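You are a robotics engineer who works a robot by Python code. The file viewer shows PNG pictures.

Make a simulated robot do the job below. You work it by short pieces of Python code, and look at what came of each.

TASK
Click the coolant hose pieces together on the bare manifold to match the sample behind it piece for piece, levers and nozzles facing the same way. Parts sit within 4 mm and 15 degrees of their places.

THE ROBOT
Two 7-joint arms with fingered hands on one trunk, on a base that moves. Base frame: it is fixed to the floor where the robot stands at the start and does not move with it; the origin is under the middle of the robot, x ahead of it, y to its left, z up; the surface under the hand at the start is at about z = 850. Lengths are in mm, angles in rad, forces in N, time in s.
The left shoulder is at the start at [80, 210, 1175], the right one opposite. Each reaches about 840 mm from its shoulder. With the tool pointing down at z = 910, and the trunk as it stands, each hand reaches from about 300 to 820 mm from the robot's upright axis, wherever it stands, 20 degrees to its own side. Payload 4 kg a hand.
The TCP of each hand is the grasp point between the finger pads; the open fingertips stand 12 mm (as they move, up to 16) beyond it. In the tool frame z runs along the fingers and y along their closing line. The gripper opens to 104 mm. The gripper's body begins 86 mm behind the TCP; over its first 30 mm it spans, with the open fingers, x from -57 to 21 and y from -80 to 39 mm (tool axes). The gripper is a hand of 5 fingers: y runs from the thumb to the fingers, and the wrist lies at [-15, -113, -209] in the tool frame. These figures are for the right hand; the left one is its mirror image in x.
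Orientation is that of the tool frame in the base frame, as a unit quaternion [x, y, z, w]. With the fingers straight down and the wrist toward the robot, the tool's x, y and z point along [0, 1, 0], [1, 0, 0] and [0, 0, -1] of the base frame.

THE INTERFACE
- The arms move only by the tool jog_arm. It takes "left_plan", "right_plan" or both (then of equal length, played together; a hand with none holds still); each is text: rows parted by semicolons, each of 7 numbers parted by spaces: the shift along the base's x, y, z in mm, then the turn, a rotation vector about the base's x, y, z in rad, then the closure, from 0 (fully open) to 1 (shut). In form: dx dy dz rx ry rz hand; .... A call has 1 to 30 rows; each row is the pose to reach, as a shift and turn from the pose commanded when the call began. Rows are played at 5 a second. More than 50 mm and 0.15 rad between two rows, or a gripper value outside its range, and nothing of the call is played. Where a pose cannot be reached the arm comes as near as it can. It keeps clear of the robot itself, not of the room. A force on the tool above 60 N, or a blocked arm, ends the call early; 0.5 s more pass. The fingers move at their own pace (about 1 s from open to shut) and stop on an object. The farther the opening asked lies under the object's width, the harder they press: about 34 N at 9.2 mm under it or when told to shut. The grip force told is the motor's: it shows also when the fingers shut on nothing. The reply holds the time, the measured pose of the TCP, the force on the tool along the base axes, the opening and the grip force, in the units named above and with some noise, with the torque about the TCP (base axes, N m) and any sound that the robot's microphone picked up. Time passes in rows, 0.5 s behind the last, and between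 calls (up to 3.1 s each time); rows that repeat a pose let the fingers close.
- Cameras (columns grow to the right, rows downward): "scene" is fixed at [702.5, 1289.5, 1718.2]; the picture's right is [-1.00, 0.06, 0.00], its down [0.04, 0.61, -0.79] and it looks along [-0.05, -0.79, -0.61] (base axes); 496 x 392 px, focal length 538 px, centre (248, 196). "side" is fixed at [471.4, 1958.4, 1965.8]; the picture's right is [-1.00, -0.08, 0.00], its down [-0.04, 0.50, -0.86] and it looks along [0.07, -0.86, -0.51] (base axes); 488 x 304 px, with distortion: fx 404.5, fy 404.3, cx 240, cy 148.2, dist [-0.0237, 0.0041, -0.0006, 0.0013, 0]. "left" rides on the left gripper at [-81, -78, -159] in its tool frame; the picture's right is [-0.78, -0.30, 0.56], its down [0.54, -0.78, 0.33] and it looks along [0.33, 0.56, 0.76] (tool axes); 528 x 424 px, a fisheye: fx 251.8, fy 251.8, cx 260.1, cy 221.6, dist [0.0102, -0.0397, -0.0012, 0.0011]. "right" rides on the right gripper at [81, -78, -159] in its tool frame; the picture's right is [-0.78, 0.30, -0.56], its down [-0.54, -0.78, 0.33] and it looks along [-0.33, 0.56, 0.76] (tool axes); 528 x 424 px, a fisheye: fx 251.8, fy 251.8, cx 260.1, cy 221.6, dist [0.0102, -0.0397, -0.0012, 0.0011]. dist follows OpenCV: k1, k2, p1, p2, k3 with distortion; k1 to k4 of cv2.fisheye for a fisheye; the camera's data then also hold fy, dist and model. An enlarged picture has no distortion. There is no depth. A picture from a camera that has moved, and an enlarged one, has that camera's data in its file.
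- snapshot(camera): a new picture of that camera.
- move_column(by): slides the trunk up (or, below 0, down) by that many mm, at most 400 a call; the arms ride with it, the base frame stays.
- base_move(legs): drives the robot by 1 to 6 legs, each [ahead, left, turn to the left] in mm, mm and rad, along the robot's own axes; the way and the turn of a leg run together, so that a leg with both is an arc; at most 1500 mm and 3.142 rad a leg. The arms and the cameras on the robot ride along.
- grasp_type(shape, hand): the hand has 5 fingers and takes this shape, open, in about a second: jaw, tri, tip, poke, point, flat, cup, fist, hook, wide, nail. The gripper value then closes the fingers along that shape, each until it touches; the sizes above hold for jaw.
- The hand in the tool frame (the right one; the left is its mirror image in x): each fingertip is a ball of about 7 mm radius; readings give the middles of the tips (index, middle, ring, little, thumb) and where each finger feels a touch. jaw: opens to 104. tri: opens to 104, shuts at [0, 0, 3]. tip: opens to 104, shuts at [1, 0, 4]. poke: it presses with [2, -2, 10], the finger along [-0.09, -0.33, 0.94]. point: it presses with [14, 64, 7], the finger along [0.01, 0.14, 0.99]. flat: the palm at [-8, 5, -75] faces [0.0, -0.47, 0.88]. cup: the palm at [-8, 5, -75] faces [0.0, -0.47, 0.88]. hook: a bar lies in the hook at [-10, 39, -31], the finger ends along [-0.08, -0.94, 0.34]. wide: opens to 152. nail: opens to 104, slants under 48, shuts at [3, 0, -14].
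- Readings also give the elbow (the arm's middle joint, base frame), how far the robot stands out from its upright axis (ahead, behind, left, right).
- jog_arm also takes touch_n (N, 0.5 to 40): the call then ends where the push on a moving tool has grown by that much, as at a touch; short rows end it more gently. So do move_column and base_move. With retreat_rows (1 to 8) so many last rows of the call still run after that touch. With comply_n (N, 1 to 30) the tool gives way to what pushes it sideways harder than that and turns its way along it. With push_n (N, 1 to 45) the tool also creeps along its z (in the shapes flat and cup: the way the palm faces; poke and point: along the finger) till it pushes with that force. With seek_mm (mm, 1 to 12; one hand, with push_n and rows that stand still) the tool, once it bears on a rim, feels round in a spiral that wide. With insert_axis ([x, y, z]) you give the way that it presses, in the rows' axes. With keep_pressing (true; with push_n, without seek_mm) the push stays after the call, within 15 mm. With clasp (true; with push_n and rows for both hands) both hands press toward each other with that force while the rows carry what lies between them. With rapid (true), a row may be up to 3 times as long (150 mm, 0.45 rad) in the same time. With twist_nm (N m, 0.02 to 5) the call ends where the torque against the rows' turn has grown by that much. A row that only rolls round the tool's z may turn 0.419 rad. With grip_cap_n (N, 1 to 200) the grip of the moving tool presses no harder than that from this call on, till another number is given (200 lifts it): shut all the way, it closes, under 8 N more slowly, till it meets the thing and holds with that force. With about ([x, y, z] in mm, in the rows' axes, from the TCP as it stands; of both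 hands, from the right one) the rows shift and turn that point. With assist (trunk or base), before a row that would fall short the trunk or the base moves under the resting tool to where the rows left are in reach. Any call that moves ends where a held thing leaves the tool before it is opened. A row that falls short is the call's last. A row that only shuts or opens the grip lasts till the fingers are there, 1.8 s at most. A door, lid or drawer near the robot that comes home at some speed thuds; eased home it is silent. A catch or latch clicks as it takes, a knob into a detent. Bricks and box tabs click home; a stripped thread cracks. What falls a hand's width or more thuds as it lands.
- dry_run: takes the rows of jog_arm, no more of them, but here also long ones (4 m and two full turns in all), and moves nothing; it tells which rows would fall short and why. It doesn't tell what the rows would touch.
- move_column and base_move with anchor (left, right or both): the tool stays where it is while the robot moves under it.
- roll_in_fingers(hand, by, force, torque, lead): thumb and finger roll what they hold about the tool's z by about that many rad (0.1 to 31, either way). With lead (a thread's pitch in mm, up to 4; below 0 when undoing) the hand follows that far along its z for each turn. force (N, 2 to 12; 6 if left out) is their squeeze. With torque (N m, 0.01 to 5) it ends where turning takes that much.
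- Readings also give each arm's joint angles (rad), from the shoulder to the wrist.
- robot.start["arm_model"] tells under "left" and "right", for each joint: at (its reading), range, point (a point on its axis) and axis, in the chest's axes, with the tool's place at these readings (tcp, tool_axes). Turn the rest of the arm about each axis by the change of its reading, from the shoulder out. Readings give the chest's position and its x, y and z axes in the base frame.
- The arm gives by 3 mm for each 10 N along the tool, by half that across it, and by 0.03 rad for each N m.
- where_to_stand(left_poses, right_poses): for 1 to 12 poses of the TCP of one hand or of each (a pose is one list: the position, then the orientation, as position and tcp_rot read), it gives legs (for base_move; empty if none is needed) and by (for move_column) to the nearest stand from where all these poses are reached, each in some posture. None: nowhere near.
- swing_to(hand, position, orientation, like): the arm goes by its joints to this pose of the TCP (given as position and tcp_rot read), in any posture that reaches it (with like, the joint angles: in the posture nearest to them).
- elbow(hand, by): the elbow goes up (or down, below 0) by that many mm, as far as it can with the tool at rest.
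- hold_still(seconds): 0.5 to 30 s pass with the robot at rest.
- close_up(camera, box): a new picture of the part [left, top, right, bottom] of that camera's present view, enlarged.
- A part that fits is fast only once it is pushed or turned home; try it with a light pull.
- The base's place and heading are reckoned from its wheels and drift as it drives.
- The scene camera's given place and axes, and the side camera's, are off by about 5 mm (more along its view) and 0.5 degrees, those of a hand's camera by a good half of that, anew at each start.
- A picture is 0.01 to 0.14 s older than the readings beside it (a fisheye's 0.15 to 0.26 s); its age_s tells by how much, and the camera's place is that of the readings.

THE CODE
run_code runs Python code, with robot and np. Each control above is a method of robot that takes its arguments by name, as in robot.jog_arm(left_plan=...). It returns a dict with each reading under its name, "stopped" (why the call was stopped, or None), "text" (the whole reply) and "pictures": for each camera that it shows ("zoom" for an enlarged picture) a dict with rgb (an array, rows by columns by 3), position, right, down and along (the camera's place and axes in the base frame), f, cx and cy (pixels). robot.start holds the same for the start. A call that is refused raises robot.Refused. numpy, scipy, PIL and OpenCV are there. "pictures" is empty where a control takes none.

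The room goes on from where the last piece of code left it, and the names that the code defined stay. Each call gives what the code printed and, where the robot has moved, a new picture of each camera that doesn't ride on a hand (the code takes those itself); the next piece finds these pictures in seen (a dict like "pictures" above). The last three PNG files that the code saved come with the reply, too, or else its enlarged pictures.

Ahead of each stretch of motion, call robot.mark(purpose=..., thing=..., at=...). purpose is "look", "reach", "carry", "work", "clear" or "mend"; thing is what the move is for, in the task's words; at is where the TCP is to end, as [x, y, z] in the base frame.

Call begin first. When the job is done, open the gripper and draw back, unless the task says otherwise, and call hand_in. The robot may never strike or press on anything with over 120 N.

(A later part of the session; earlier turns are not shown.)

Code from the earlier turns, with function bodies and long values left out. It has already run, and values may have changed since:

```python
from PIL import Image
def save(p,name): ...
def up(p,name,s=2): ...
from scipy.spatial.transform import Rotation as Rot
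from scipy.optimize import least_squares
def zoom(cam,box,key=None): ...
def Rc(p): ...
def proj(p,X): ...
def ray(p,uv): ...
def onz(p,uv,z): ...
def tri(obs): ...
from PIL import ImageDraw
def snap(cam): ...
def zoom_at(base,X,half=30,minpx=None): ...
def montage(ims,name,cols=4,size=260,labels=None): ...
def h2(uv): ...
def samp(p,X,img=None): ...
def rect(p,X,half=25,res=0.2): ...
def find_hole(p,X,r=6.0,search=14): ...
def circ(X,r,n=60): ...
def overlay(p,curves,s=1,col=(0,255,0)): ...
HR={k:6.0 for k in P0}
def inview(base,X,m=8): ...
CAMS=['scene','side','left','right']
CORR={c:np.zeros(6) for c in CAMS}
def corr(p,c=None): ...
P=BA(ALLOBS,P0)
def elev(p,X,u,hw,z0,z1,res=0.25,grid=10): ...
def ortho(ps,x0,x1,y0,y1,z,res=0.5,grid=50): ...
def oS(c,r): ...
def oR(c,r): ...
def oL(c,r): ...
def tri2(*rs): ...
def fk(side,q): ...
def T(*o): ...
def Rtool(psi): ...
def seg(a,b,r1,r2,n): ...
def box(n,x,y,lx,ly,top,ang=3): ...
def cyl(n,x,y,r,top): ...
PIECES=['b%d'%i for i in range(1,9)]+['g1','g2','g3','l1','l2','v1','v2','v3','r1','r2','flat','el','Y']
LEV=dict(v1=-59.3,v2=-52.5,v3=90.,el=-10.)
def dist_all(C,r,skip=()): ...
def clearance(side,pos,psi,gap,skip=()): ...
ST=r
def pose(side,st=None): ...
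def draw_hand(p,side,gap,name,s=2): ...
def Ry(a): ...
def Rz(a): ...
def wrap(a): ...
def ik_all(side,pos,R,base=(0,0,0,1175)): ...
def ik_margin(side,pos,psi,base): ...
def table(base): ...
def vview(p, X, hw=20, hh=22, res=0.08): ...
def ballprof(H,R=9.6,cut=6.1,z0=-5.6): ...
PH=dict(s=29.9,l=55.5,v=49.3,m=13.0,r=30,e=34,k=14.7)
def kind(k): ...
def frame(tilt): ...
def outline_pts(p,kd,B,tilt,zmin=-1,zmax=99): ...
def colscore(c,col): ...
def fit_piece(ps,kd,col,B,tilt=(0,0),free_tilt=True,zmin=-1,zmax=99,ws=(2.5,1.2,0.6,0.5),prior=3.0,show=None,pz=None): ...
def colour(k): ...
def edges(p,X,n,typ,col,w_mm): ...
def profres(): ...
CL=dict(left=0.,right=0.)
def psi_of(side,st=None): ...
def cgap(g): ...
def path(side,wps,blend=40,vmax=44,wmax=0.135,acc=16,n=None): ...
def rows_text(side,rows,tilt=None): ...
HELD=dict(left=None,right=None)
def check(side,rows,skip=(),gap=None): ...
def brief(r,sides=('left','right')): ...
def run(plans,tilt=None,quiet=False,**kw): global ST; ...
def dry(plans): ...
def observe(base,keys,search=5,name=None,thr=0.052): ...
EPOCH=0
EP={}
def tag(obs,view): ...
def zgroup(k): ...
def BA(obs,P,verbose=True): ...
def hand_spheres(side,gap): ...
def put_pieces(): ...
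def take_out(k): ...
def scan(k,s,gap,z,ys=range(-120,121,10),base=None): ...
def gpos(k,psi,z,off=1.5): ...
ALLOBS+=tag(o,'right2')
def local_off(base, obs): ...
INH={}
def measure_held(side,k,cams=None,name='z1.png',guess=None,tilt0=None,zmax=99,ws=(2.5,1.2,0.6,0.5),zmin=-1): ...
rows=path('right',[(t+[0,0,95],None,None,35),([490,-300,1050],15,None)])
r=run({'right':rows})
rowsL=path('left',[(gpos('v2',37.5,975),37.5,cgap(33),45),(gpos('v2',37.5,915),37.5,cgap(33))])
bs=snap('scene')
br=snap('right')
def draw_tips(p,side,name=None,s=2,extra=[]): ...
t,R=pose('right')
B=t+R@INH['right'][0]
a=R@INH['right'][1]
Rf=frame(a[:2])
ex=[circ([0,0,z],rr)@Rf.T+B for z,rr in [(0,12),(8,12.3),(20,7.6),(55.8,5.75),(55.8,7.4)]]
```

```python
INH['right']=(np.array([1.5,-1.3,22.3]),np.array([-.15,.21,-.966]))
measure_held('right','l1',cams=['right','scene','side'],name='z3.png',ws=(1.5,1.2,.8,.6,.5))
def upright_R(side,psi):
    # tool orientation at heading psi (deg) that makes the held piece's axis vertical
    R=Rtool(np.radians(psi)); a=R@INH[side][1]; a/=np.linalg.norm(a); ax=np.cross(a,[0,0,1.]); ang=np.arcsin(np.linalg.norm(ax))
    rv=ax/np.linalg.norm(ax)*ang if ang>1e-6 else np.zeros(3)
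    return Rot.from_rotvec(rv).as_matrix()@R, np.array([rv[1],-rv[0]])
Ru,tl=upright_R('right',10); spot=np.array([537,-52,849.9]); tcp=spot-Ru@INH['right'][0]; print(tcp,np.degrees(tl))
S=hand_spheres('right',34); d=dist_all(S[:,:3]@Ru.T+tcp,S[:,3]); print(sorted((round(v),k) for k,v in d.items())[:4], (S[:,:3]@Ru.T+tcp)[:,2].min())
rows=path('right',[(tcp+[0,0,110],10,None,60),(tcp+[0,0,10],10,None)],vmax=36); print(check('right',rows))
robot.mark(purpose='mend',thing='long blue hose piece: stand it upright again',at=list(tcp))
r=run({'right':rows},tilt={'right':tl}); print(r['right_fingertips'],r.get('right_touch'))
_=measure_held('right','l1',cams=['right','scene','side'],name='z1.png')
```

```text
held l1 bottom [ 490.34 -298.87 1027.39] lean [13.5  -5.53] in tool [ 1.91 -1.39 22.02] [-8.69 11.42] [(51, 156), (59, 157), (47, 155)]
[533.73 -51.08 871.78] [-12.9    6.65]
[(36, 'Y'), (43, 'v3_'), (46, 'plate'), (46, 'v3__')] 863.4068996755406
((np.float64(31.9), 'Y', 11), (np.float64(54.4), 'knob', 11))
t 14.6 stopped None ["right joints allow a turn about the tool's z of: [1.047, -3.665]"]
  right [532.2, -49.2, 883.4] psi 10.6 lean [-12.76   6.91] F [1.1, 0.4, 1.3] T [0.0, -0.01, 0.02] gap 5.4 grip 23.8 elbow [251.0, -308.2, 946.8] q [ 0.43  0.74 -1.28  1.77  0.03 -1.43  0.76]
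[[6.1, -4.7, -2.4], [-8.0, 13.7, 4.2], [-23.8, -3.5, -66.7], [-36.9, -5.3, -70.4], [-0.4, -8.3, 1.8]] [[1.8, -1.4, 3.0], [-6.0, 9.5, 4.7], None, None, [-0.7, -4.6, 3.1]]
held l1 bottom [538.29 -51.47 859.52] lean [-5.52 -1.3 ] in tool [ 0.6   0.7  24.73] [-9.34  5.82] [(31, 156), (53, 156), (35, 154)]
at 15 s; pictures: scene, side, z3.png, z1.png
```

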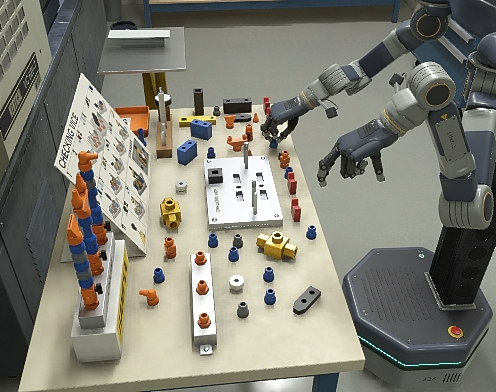

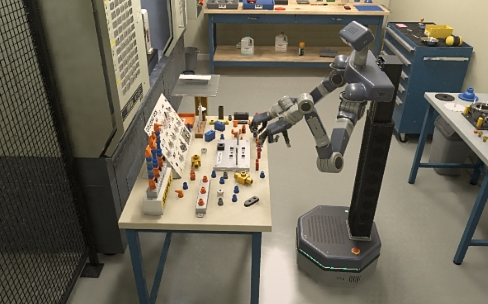

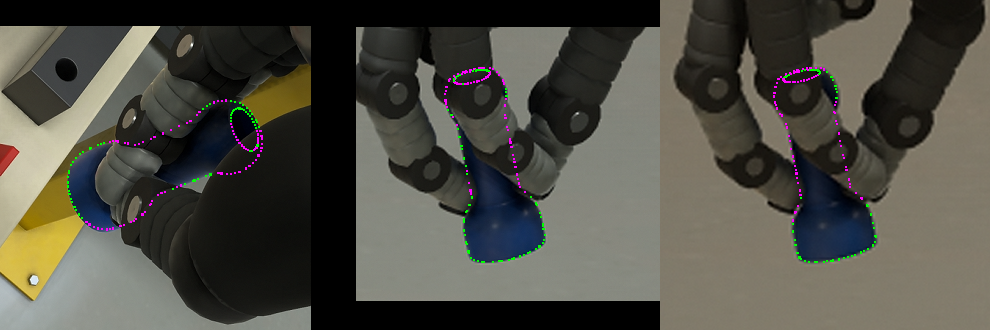

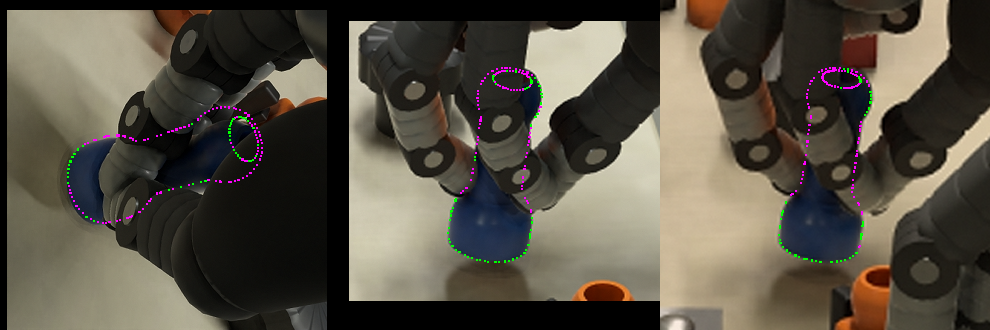

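```python
def rows_text(side,rows,tilt=None):
    t,R=pose(side); out=[]; prev=np.zeros(3); t0=np.arcsin(-R[:2,2])
    for i,r_ in enumerate(rows):
        if tilt is None: Rt=Rtool(r_[3]); tl=np.zeros(2)
        else: tl=np.array(tilt[:2]) if not isinstance(tilt,str) else t0
        f=min(1,(i+1)/min(len(rows),tilt[2] if tilt is not None and not isinstance(tilt,str) and len(tilt)>2 else 99))
        if tilt is None and np.linalg.norm(t0)<0.03: f=1
        Rt=frame(t0*(1-f)+tl*f)@Rtool(r_[3])
        rv=Rot.from_matrix(Rt@R.T).as_rotvec(); a=np.linalg.norm(rv)
        if a>2 and rv@prev<0: rv=rv*(a-2*np.pi)/a
        prev=rv; out.append('%.2f %.2f %.2f %.4f %.4f %.4f %.3f'%(*(r_[:3]-t),*rv,r_[4]))
    return '; '.join(out)
def psi_of(side,st=None):
    R=pose(side,st)[1]; a=-R[:,2]; ax=np.cross(a,[0,0,1.]); n=np.linalg.norm(ax)
    if n>1e-6: R=Rot.from_rotvec(ax/n*np.arcsin(n)).as_matrix()@R
    return np.arctan2(R[1,1],R[0,1])
ps=np.degrees(psi_of('right')); Ru,tl=upright_R('right',ps); t,R=pose('right'); tcp=np.array([538,-51.5,849.9])-Ru@INH['right'][0]; print(ps,np.degrees(tl),tcp)
rows=np.array([np.r_[tcp[:2],z,np.radians(ps),1.0] for z in np.arange(t[2]-2,tcp[2]-4.1,-2)])
r=run({'right':rows},tilt={'right':np.r_[tl,3]},touch_n=3); print(r['right_fingertips'],r.get('right_touch'))
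_=measure_held('right','l1',cams=['right','scene','side'],name='z1.png')
```

```text
9.649376863277364 [-7.35  8.29] [534.26 -48.66 874.2 ]
t 16.3 stopped stopped in row 6 (right hand): the force on the tool changed by as much as was asked; the commanded pose now lies on the row's line, as far along as the tool got ["right joints allow a turn about the tool's z of: [1.047, -3.491]", "stopped in row 6 (right hand): the force on the tool changed by as much as was asked; the commanded pose now lies on the row's line, as far along as the tool got"]
  right [533.1, -49.9, 875.3] psi 9.6 lean [-7.73  8.17] F [1.1, 0.2, 0.8] T [-0.03, -0.04, -0.02] gap 5.2 grip 28.8 elbow [266.2, -300.0, 960.3] q [ 0.37  0.78 -1.22  1.7   0.12 -1.48  0.73]
[[5.6, -4.9, -1.6], [-10.5, 11.2, 3.4], [-23.8, -3.5, -66.7], [-36.9, -5.3, -70.4], [0.8, -6.0, 1.9]] [None, [-7.8, 7.9, 5.3], None, None, [-0.7, -4.9, 4.0]]
held l1 bottom [537.28 -52.21 852.91] lean [-3.61  1.99] in tool [ 0.75  1.24 22.85] [-6.83  3.06] [(32, 156), (43, 156), (17, 153)]
at 16 s; pictures: scene, side, z1.png
```

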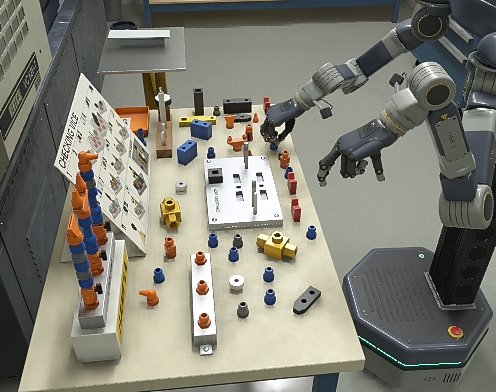

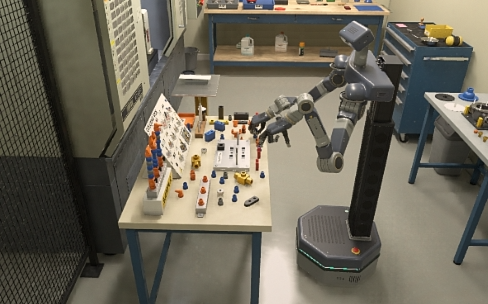

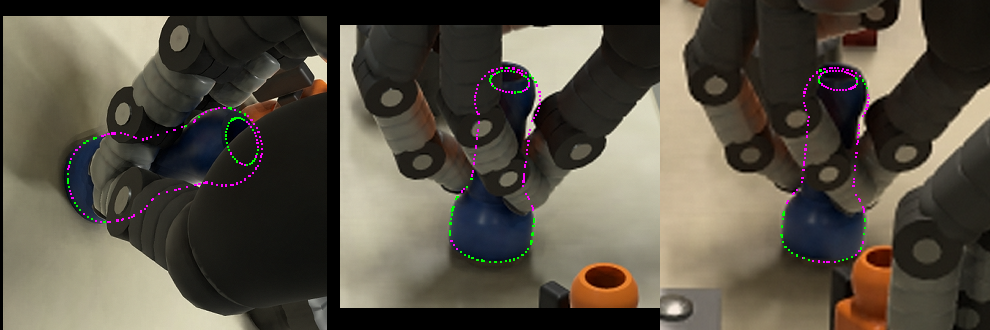

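```python
t,R=pose('right'); ps=psi_of('right')
rows=np.array([np.r_[t-[0,0,1.3],ps,c] for c in (1.0,0.96,0.92,0.88,0.84,0.80,0.75,0.70,0.64)])
r=run({'right':rows},tilt={'right':'keep'}); print(r['right_fingertips'],r.get('right_touch'))
bs=snap('scene'); br=snap('right'); t,R=pose('right')
up(zoom_at(bs,t,55),'z1.png'); up(zoom_at(br,t,45),'z2.png')
```

```text
t 18.9 stopped None ["right joints allow a turn about the tool's z of: [1.047, -3.491]"]
  right [534.7, -50.6, 873.3] psi 9.6 lean [-7.73  8.17] F [-0.9, 0.1, 1.0] T [-0.02, -0.01, 0.04] gap 36.6 grip 0.1 elbow [265.4, -303.8, 955.7] q [ 0.37  0.78 -1.22  1.7   0.12 -1.48  0.73]
[[8.4, 26.0, 4.1], [-9.3, 26.3, 4.0], [-25.0, -6.8, -56.7], [-36.2, -8.8, -62.3], [-0.1, -26.9, 3.1]] None
at 19 s; pictures: scene, side, z1.png, z2.png
```

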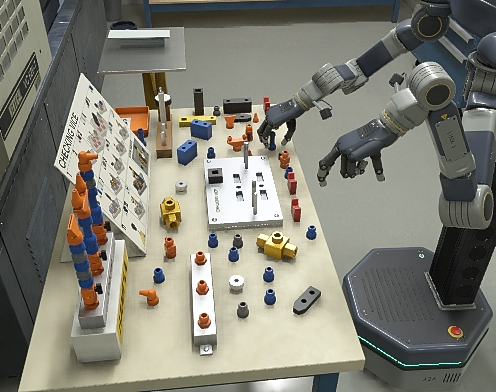

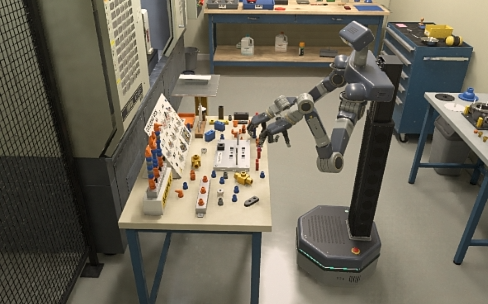

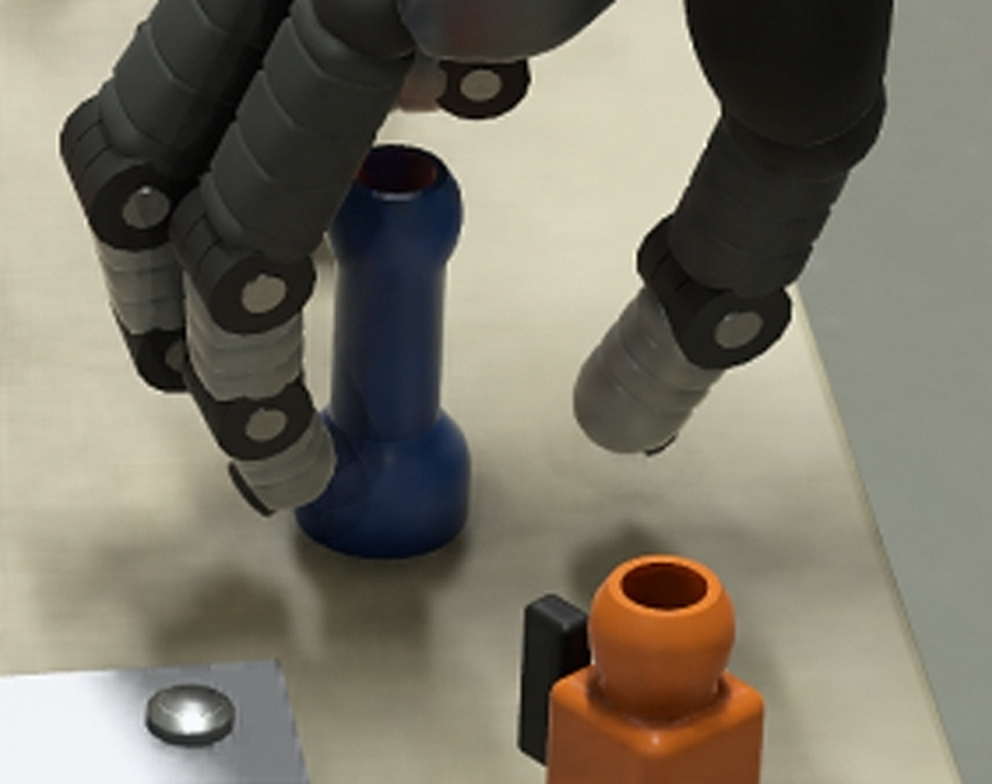

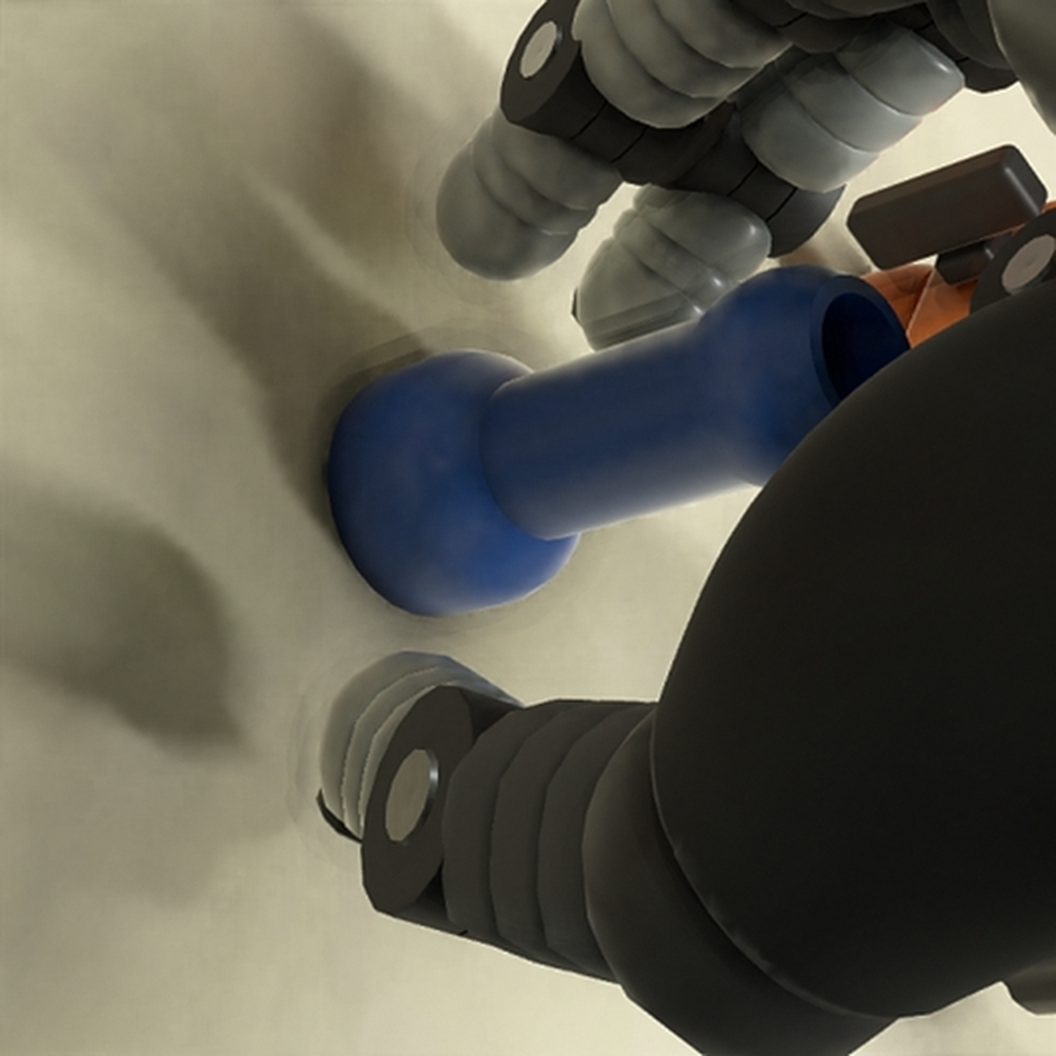

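```python
ALLOBS=[(p,'l0' if k=='l1' else k,uv) for p,k,uv in ALLOBS]; P['l0']=P['l1'].copy(); HR['l0']=6.0
HELD['right']=None
B,tl,q=fit_piece([corr(zoom_at(b,[538,-51,878],42)) for b in (br,bs)],'l','b',np.array([538,-51,850.]),free_tilt=False,ws=(4,2.5,1.2,.6)); print(B,q)
P['l1']=np.r_[B[:2],P['l0'][2]]; PIECES.append('l1'); put_pieces()
t,R=pose('right'); hv=gpos('v3',-5,965,0)
rows=path('right',[(t+[0,0,75],None,None,25),(hv,-5,0.3)],vmax=32); print(rows,check('right',rows))
robot.mark(purpose='reach',thing='first valve',at=list(gpos('v3',-5,883,0)))
r=run({'right':rows},tilt={'right':np.r_[0,0,99]})
r=robot.grasp_type(shape='tip',hand='right'); ST=r; CL['right']=0.; brief(r,('right',)); print(r['right_fingertips'])
bs=snap('scene'); br=snap('right'); t,R=pose('right')
draw_hand(corr(zoom_at(bs,t+[0,0,10],90)),'right',102,'z1.png'); up(br,'z2.png')
o=observe(br,['b7','b8','v2','r2','Ya','Yb','l2','l1','v3','r1','g3']); o2=observe(bs,['l1','v3'])
```

```text
[542.48 -54.34 850.02] [(92, 156), (54, 156)]
[[ 534.7   -50.6   882.82    0.17    0.64]
 [ 534.7   -50.6   908.2     0.17    0.64]
 [ 537.53  -52.84  939.35    0.16    0.63]
 [ 558.54  -69.54  953.77    0.08    0.53]
 [ 582.99  -88.96  959.39   -0.      0.41]
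 [ 601.33 -103.52  963.6    -0.07    0.33]
 [ 607.44 -108.38  965.     -0.09    0.3 ]] ((np.float64(2.6), 'l1', 1), (999, '', 0))
t 20.7 stopped None ["right joints allow a turn about the tool's z of: [0.873, -2.094]"]
  right [607.5, -108.5, 964.8] psi -4.8 lean [ 0.32 -0.01] F [0.4, 0.7, 0.4] T [-0.03, -0.04, 0.0] gap 72.2 grip 0.1 elbow [316.5, -302.5, 1016.3] q [ 0.31  1.05 -0.87  1.45  0.41 -1.62  0.71]
t 21.6 stopped None []
  right [607.4, -108.5, 964.8] psi -4.8 lean [ 0.24 -0.09] F [0.2, 0.8, -0.7] T [0.03, -0.03, 0.02] gap 90.4 grip 0.0 elbow [316.5, -302.5, 1016.3] q [ 0.31  1.05 -0.88  1.46  0.41 -1.62  0.71]
[[1.2, 57.7, 2.6], [-9.4, -3.4, -45.9], [-25.0, -6.8, -56.7], [-36.2, -8.8, -62.3], [0.1, -59.0, 1.3]]
right b7 [0.5  1.66] 0.059 | right v2 [0.06 1.78] 0.057 | right r2 [0.25 1.64] 0.058 | right Ya [0.41 1.5 ] 0.058 | right Yb [0.34 1.48] 0.058 | right l2 [0.48 1.62] 0.06 | right v3 [0.3  1.36] 0.059 | right r1 [-0.12  1.23] 0.056 | 
scene l1 [-0.13 -0.93] 0.06 | scene v3 [-0.   -0.02] 0.06 |
at 30 s; pictures: scene, side, z1.png, z2.png
```

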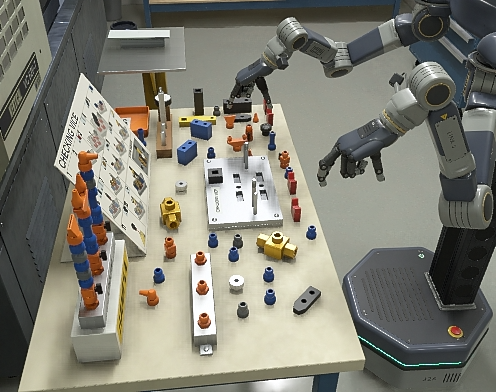

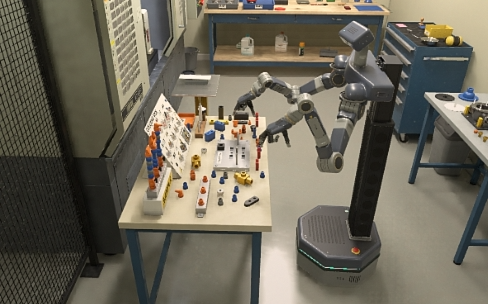

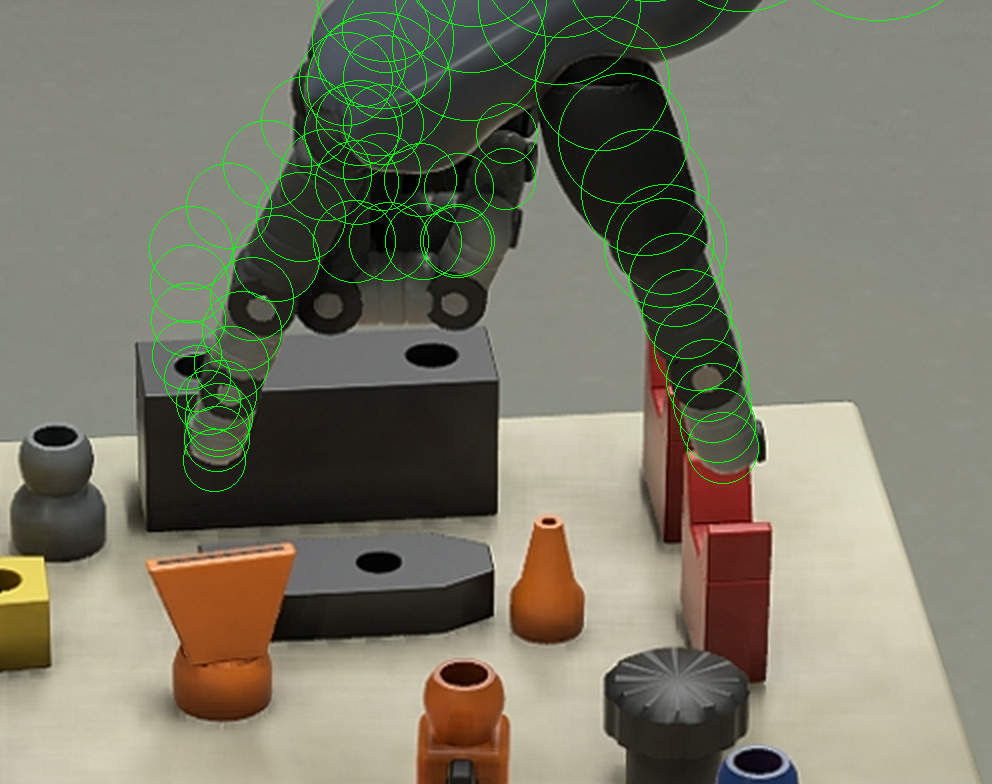

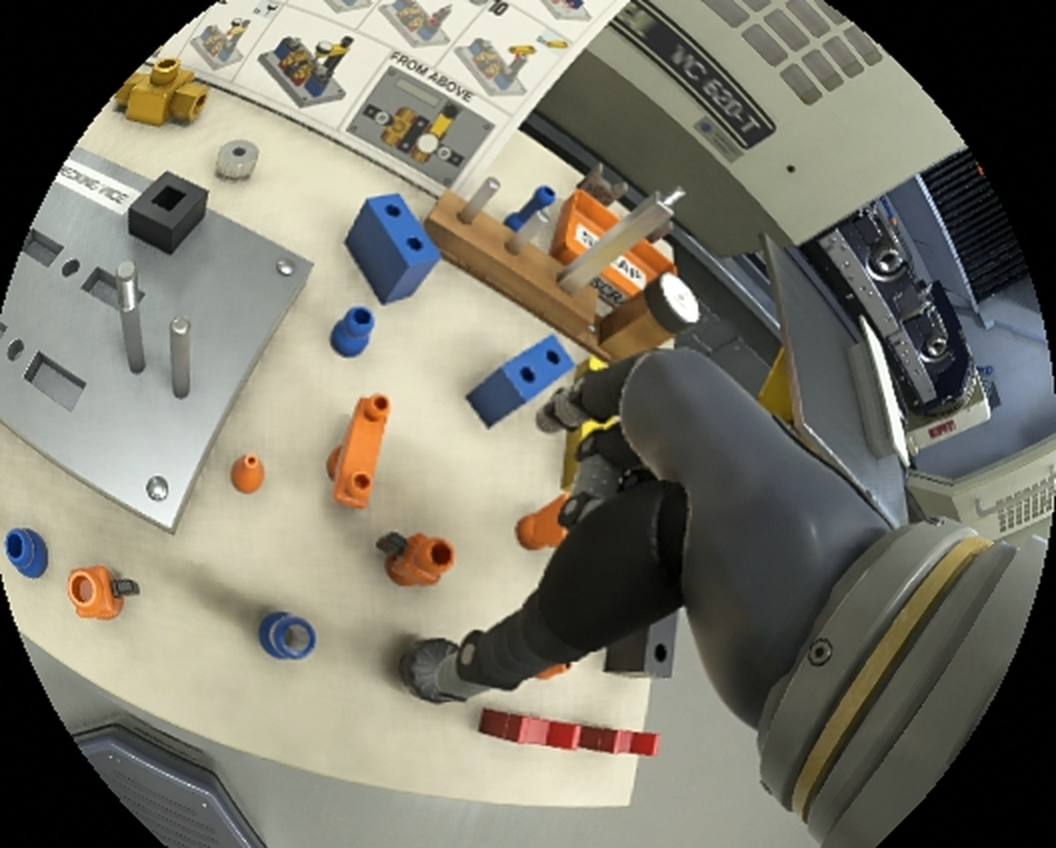

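```python
SHAPE=dict(left='tri',right='tip')
def hand_spheres(side,gap):
    yt=gap/2+7.5; f=(58.5-yt)/34.5; S=[]
    if SHAPE[side]=='tri': F_=(((8.3,yt,4),(10,yt-2+10*f,-14),(13,49-9*f,-40),(14,26,-82)),((-8.7,yt,4),(-9,yt+7+7*f,-14),(-8,64-13*f,-42),(-7,28,-85)))
    else:
        F_=(((1.2,yt,3.7),(4,yt-2+10*f,-14),(8,49-9*f,-40),(14,26,-82)),)
        S+=seg((-8,30,-30),(-8.5,2,-29),9.5,8.5,4)+seg((-8,30,-30),(-7,28,-85),9.5,10.5,5)+seg((-8.5,2,-29),(-9,-4,-47),8,7,2)
    for tip,dip,pip,m in F_: S+=seg(tip,dip,7.2,8,4)+seg(dip,pip,8,9.5,4)+seg(pip,m,9.5,10.5,5)
    ip=(0,-yt+3-13*f,-14); mc=(0,-45+8*f,-48)
    S+=seg((0,-yt-1,3.4),ip,8.2,9.5,4)+seg(ip,mc,9.5,11,5)+seg(mc,(0,-30,-88),14,15,4)
    S+=seg((-26,27,-35),(-25,3,-36),9.5,8.5,4)+seg((-26,27,-35),(-26,25,-80),9.5,10,4)+seg((-42,21,-45),(-38,3,-43),9,8,3)+seg((-42,21,-45),(-44,20,-80),9,10,4)+seg((-25,3,-36),(-25,-8,-52),8,7,2)+seg((-38,3,-43),(-36,-8,-58),8,7,2)
    for x in (-42,-18,6): S+=seg((x,20,-90),(x,-60,-130),16,20,5)
    S+=seg((-15,-70,-152),(-15,-113,-209),42,50,3)+[np.array([86,-86,-170,24.])]
    S=np.array(S)
    if side=='left': S[:,0]*=-1
    return S
VS=np.array([.7,.7,.7,.0025,.0025,.0025])
import types
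def BA(obs,P,verbose=True):
    keys=sorted({k for _,k,_ in obs}); gs=sorted({zgroup(k) for k in keys}); views=sorted({p['view'] for p,_,_ in obs if p['cam'] in('left','right')}); eps=sorted({p['epoch'] for p,_,_ in obs if p['cam'] in('left','right') and p['epoch']!=EPOCH})
    nk,ng,nv,ne=len(keys),len(gs),len(views),len(eps)
    x0=np.concatenate([CORR[c] for c in CAMS]+[np.array(P[k][:2],float) for k in keys]+[[np.mean([P[k][2] for k in keys if zgroup(k)==g]) for g in gs],np.zeros(6*nv+6*ne)])
    ci=np.array([CAMS.index(p['cam']) for p,_,_ in obs]); ki=np.array([keys.index(k) for _,k,_ in obs]); gi=np.array([gs.index(zgroup(k)) for _,k,_ in obs])
    vi=np.array([views.index(p['view']) if p['view'] in views else nv for p,_,_ in obs]); ei=np.array([eps.index(p['epoch']) if p['view'] in views and p['epoch'] in eps else ne for p,_,_ in obs])
    RR=np.array([Rc(p) for p,_,_ in obs]); PP=np.array([p['position'] for p,_,_ in obs]); DD=np.array([Rc(p)@ray(p,uv) for p,_,uv in obs]); sig=np.array([0.08,0.12,0.08,0.08])[ci]
    o1=24+2*nk; o2=o1+ng; o3=o2+6*nv; c0=np.array([650,250,880.])
    def res(x,raw=False):
        C=x[:24].reshape(4,6); XY=x[24:o1].reshape(-1,2); Z=x[o1:o2]; V=np.vstack([x[o2:o3].reshape(-1,6),np.zeros(6)]); E=np.vstack([x[o3:].reshape(-1,6),np.zeros(6)])
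        X=np.c_[XY[ki],Z[gi]]; X=X+E[ei,:3]+np.cross(E[ei,3:],X-c0)
        c=np.einsum('nij,nj->ni',RR,X-PP)-C[ci,:3]-V[vi,:3]; c=Rot.from_rotvec(C[ci,3:]+V[vi,3:]).apply(c); e=np.cross(c,DD)
        if raw: return np.linalg.norm(e,axis=1)
        pr=C/np.array([[6,6,10,.009,.009,.009]]*2+[[1.7,1.7,3,.004,.004,.004]]*2)
        return np.r_[(e/sig[:,None]).ravel(),pr.ravel(),(V[:-1]/VS).ravel(),(E[:-1]/[15,15,.7,.001,.001,.02]).ravel(),(Z[gs.index('s')]-880.2)/1.0]
    s=least_squares(res,x0,x_scale='jac',loss='soft_l1',f_scale=2.5); x=s.x
    for i,c in enumerate(CAMS): CORR[c]=x[6*i:6*i+6].copy()
    e=res(x,True); out={k:np.r_[x[24+2*i:26+2*i],x[o1+gs.index(zgroup(k))]] for i,k in enumerate(keys)}
    for i,ep in enumerate(eps): EP[ep]=x[o3+6*i:o3+6*i+6]
    global VIEWC; VIEWC={v:x[o2+6*i:o2+6*i+6] for i,v in enumerate(views)}
    if verbose:
        for c in CAMS: print(c,CORR[c][:3],np.degrees(CORR[c][3:]),'rms',np.sqrt(np.mean(e[ci==CAMS.index(c)]**2)).round(2))
        sd=np.sqrt(np.diag(np.linalg.pinv(s.jac.T@s.jac))); print('sd xy',sd[24:26],'z',sd[o1].round(2),EP)
        for v in views: print('  ',v,VIEWC[v]*[1,1,1,1000,1000,1000])
    return out
ALLOBS+=tag(o,'right3')+tag(o2,'scene0'); P.update(BA(ALLOBS,P)); put_pieces(); print(P['v3'],P['l1'],local_off(br,o).mean(0))
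def lever_view(base,X,name=None):
    p=corr(zoom_at(base,X,36)); im,g=rect(p,X,32,0.1); im=Image.fromarray(im.astype(np.uint8)); d=ImageDraw.Draw(im); d.ellipse([317,317,323,323],fill=(0,255,0))
    for a in range(0,360,10):
        c,s=np.cos(np.radians(a)),np.sin(np.radians(a)); d.line([(320-230*s,320-230*c),(320-290*s,320-290*c)],fill=(0,255,0)); d.text((320-305*s-8,320-305*c-5),str(a if a<=180 else a-360),fill=(255,0,0))
    if name: im.save(name)
    return im
Xv=[onz(corr(p),uv,P[k][2]) for p,k,uv in o if k=='v3'][0]; print(Xv)
_=lever_view(br,Xv-[0,0,15.3],'z1.png')
```

```text
scene [ 0.02 -3.88 -1.17] [ 0.22 -0.23  0.33] rms 0.04
side [ 0.65 -0.43 -7.12] [ 0.15 -0.24  0.14] rms 0.04
left [ 1.2   0.67 -0.06] [-0.23  0.06 -0.13] rms 0.07
right [-0.51  0.12 -1.28] [ 0.05 -0.08  0.28] rms 0.05
sd xy [1.   0.97] z 0.86 {}
   left0 [ 0.2   0.11 -0.   -1.47  0.41 -0.86]
   right0 [-0.79 -0.66  0.62  0.47 -0.4   0.33]
   right1 [-0.06  0.06 -0.46 -0.6   0.13  0.37]
   right2 [ 0.77  0.03 -0.62  0.67  1.28  0.32]
   right3 [-0.02  0.58  0.38 -0.2  -1.54  0.69]
[ 609.03 -107.86  899.88] [544.11 -54.92 905.9 ] [0.26 0.72 0.  ]
[ 609.3  -107.24  899.88]
at 32 s; pictures: z1.png
```

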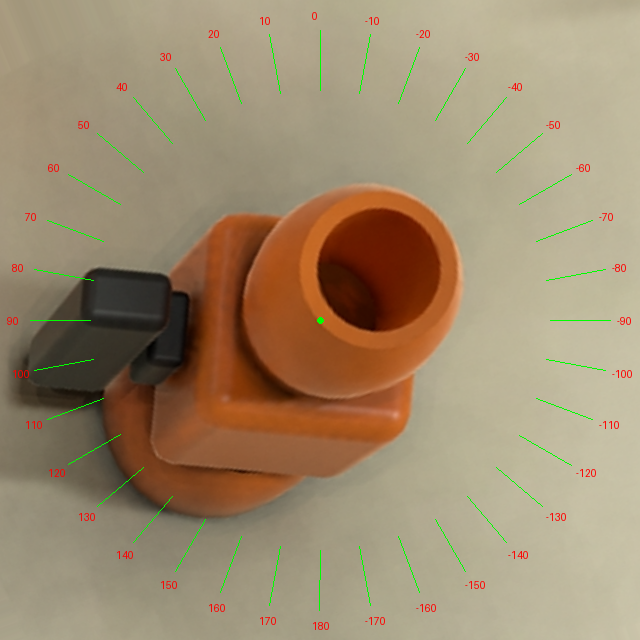

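```python
LEV['v3']=85.5
def gp(X,psi,z,ox=0.,oy=0.): return np.r_[X[:2],z]-Rtool(np.radians(psi))@[ox,oy,0]
g=gp(Xv,-4.5,883.5,0.6,0)
rows=path('right',[(g+[0,0,40],-4.5,cgap(38),1),(g,-4.5,cgap(36))],vmax=20,acc=9); print(check('right',rows,skip=('v3',)))
r=run({'right':rows}); print(r['right_fingertips'])
br=snap('right'); bs=snap('scene'); t,R=pose('right')
o=observe(br,['v3','l1','Yb','r2']); 
print('valve in tool',[R.T@(onz(corr(p),uv,P[k][2])-t) for p,k,uv in o if k=='v3'])
draw_tips(corr(zoom_at(br,t,42)),'right','z1.png'); draw_tips(corr(zoom_at(bs,t,55)),'right','z2.png')
```

```text
((np.float64(12.3), 'knob', 6), (999, '', 0))
t 36.2 stopped None ["right joints allow a turn about the tool's z of: [1.745, -2.094]"]
  right [609.7, -107.5, 883.2] psi -4.8 lean [0.25 0.07] F [0.1, 0.4, 0.2] T [-0.01, 0.0, 0.01] gap 35.5 grip 0.1 elbow [286.0, -301.6, 978.5] q [ 0.34  0.89 -0.96  1.41  0.31 -1.44  0.73]
[[-0.3, 24.1, 3.6], [-7.8, -3.9, -47.3], [-25.0, -6.8, -56.7], [-35.8, -7.0, -61.7], [-0.4, -24.8, 2.3]]
right Yb [-0.69  0.36] 0.058 | right r2 [-0.45 -0.3 ] 0.058 | 
valve in tool []
at 36 s; pictures: scene, side, z1.png, z2.png
```

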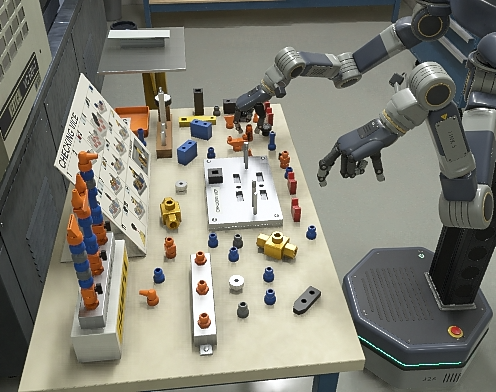

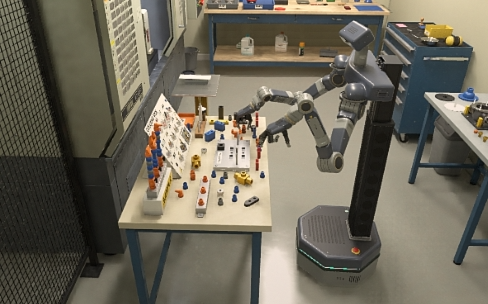

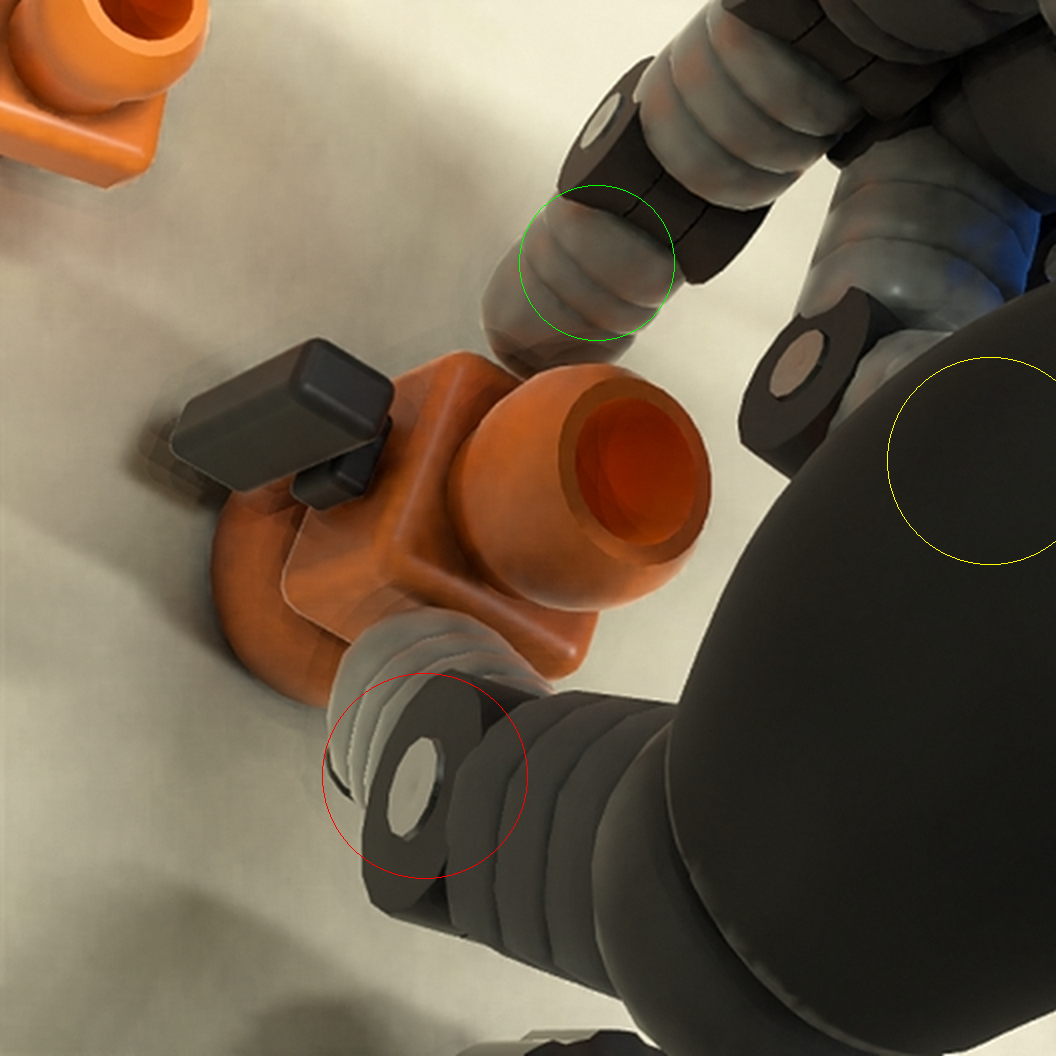

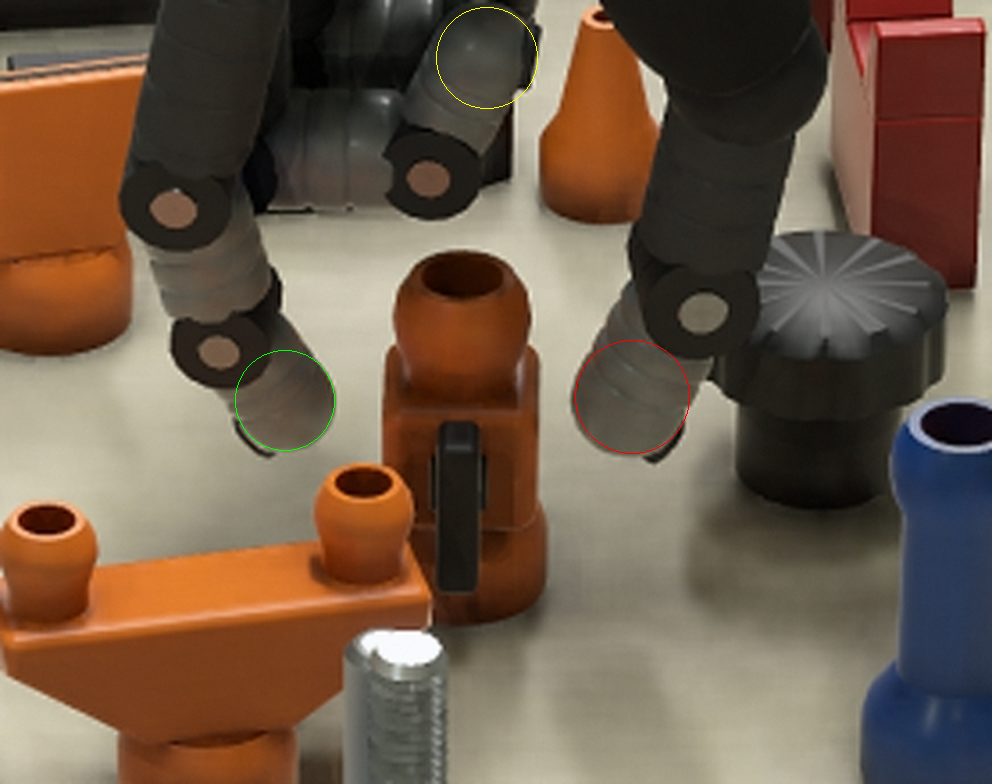

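```python
r=robot.snapshot(camera='right'); print(r['text']); br=r['pictures']['right']; br['cam']='right'; print(br['age_s'])
draw_tips(corr(zoom_at(br,t,42)),'right','z1.png')
```

```text
taken
0.242
at 36 s; pictures: z1.png
```

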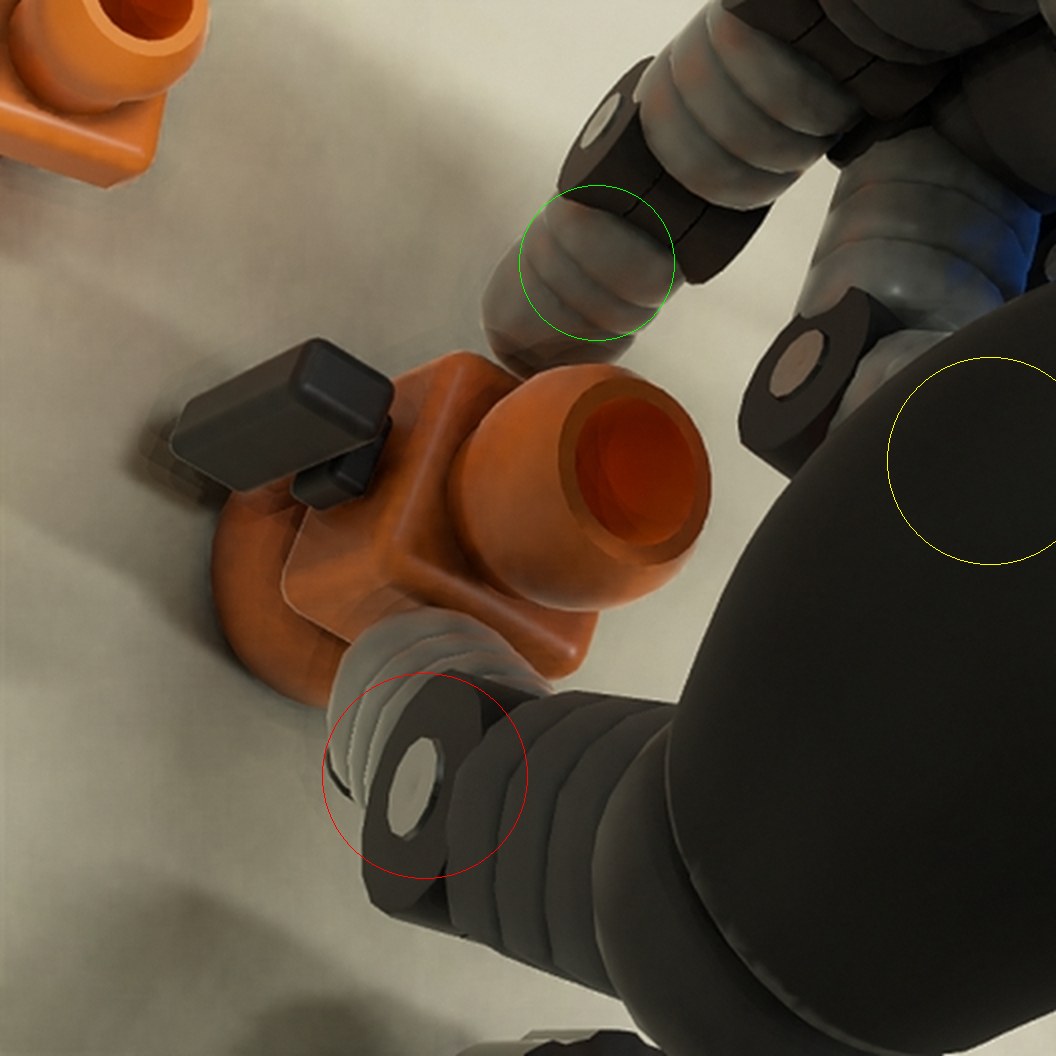

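```python
r=robot.hold_still(seconds=0.5); ST=r; brief(r,('right',)); print(r['right_fingertips'])
br=snap('right'); t,R=pose('right')
draw_tips(corr(zoom_at(br,t,42)),'right','z1.png')
o=observe(br,['v3','l1','Yb','r2'],thr=0.04); 
print('valve in tool',[R.T@(onz(corr(p),uv,P[k][2])-t) for p,k,uv in o if k=='v3'])
```

```text
t 36.7 stopped None []
  right [609.7, -107.4, 883.3] psi -4.8 lean [0.25 0.07] F [0.2, -0.7, 0.4] T [0.02, -0.01, -0.02] gap 37.2 grip 0.0 elbow [286.0, -301.6, 978.5] q [ 0.34  0.89 -0.96  1.41  0.31 -1.44  0.73]
[[-0.3, 24.7, 3.5], [-8.3, -3.8, -46.3], [-25.0, -6.8, -56.7], [-35.8, -7.0, -61.7], [-0.2, -27.0, 3.2]]
right Yb [0.14 0.08] 0.058 | right r2 [ 0.16 -0.1 ] 0.058 | 
valve in tool []
at 37 s; pictures: scene, side, z1.png
```

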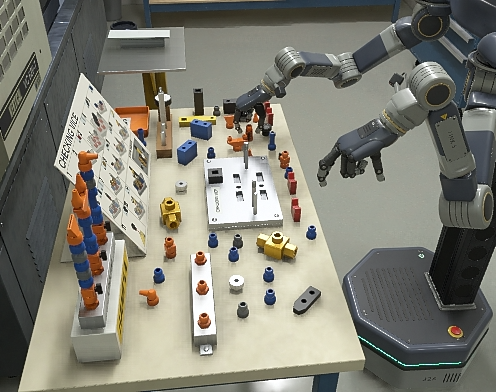

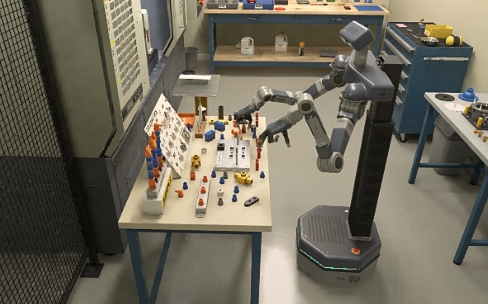

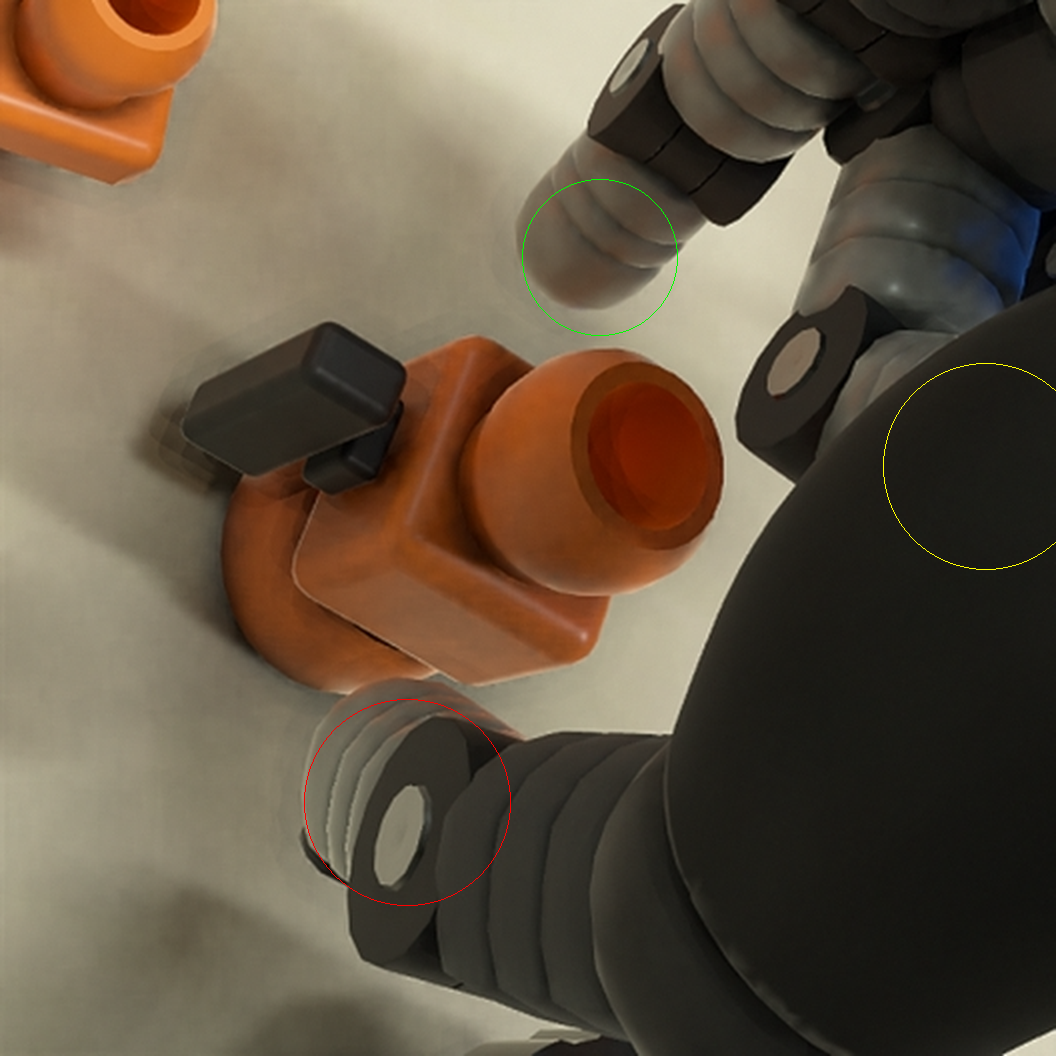

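```python
def hold(rows,n=1): return np.vstack([rows]+[rows[-1:]]*n)
def here(side,c=None,dz=0.):
    t,R=pose(side); return np.r_[t+[0,0,dz],psi_of(side),CL[side] if c is None else c]
r=run({'right':np.array([here('right',0.8),here('right',1.0)])},tilt={'right':'keep'}); print(r['right_fingertips'],r.get('right_touch'))
t,R=pose('right'); INH['right']=(R.T@(np.r_[Xv[:2],850.2]-t),R.T@[0,0,1.])
take_out('v3'); HELD['right']=('v3',34,14)
if r['right_finger_gap']>15:
    rows=hold(path('right',[(t+[0,0,95],None,None,35),([530,-290,1050],20,None)])); print(check('right',rows))
    robot.mark(purpose='carry',thing='first valve',at=[530,-290,1050])
    r=run({'right':rows}); print(r['right_fingertips'],r.get('right_touch'))
    _=measure_held('right','v3',cams=['right','scene','side'])
    up(zoom_at(snap('right'),pose('right')[0],42),'z2.png')
```

```text
t 38.4 stopped None ["right joints allow a turn about the tool's z of: [1.745, -2.094]"]
  right [609.7, -107.4, 883.3] psi -4.8 lean [0.25 0.07] F [-0.3, 0.2, -0.3] T [-0.02, 0.02, 0.02] gap 18.7 grip 33.9 elbow [286.0, -301.6, 978.5] q [ 0.34  0.9  -0.96  1.41  0.31 -1.44  0.73]
[[0.5, 14.0, 2.3], [-8.5, -2.9, -51.8], [-25.6, -6.7, -59.5], [-35.7, -8.3, -67.7], [-0.3, -15.5, 1.5]] [[1.1, 11.0, 2.9], None, None, None, [-0.8, -10.7, 2.4]]
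((np.float64(17.5), 'knob', 0), (np.float64(24.0), 'Y', 0))
t 41.1 stopped None ["right joints allow a turn about the tool's z of: [1.92, -1.745]"]
  right [528.5, -290.2, 1049.3] psi 20.0 lean [-0.29 -0.22] F [-0.1, 0.9, 0.0] T [0.02, -0.01, 0.02] gap 18.4 grip 34.2 elbow [245.2, -410.3, 1025.0] q [ 0.83  1.1  -0.63  1.65  0.98 -1.77 -0.04]
[[0.6, 15.2, 2.3], [-8.4, -3.0, -58.7], [-25.2, -4.2, -65.9], [-36.8, -5.8, -70.0], [-0.3, -15.5, 1.5]] [[0.9, 11.4, 3.0], None, None, None, [-0.3, -10.7, 1.7]]
held v3 bottom [ 530.37 -290.36 1017.01] lean [ 0.26 -0.32] in tool [-0.86  1.51 32.3 ] [-0.29  0.48] [(36, 159), (103, 160), (88, 157)]
at 41 s; pictures: scene, side, z1.png, z2.png
```

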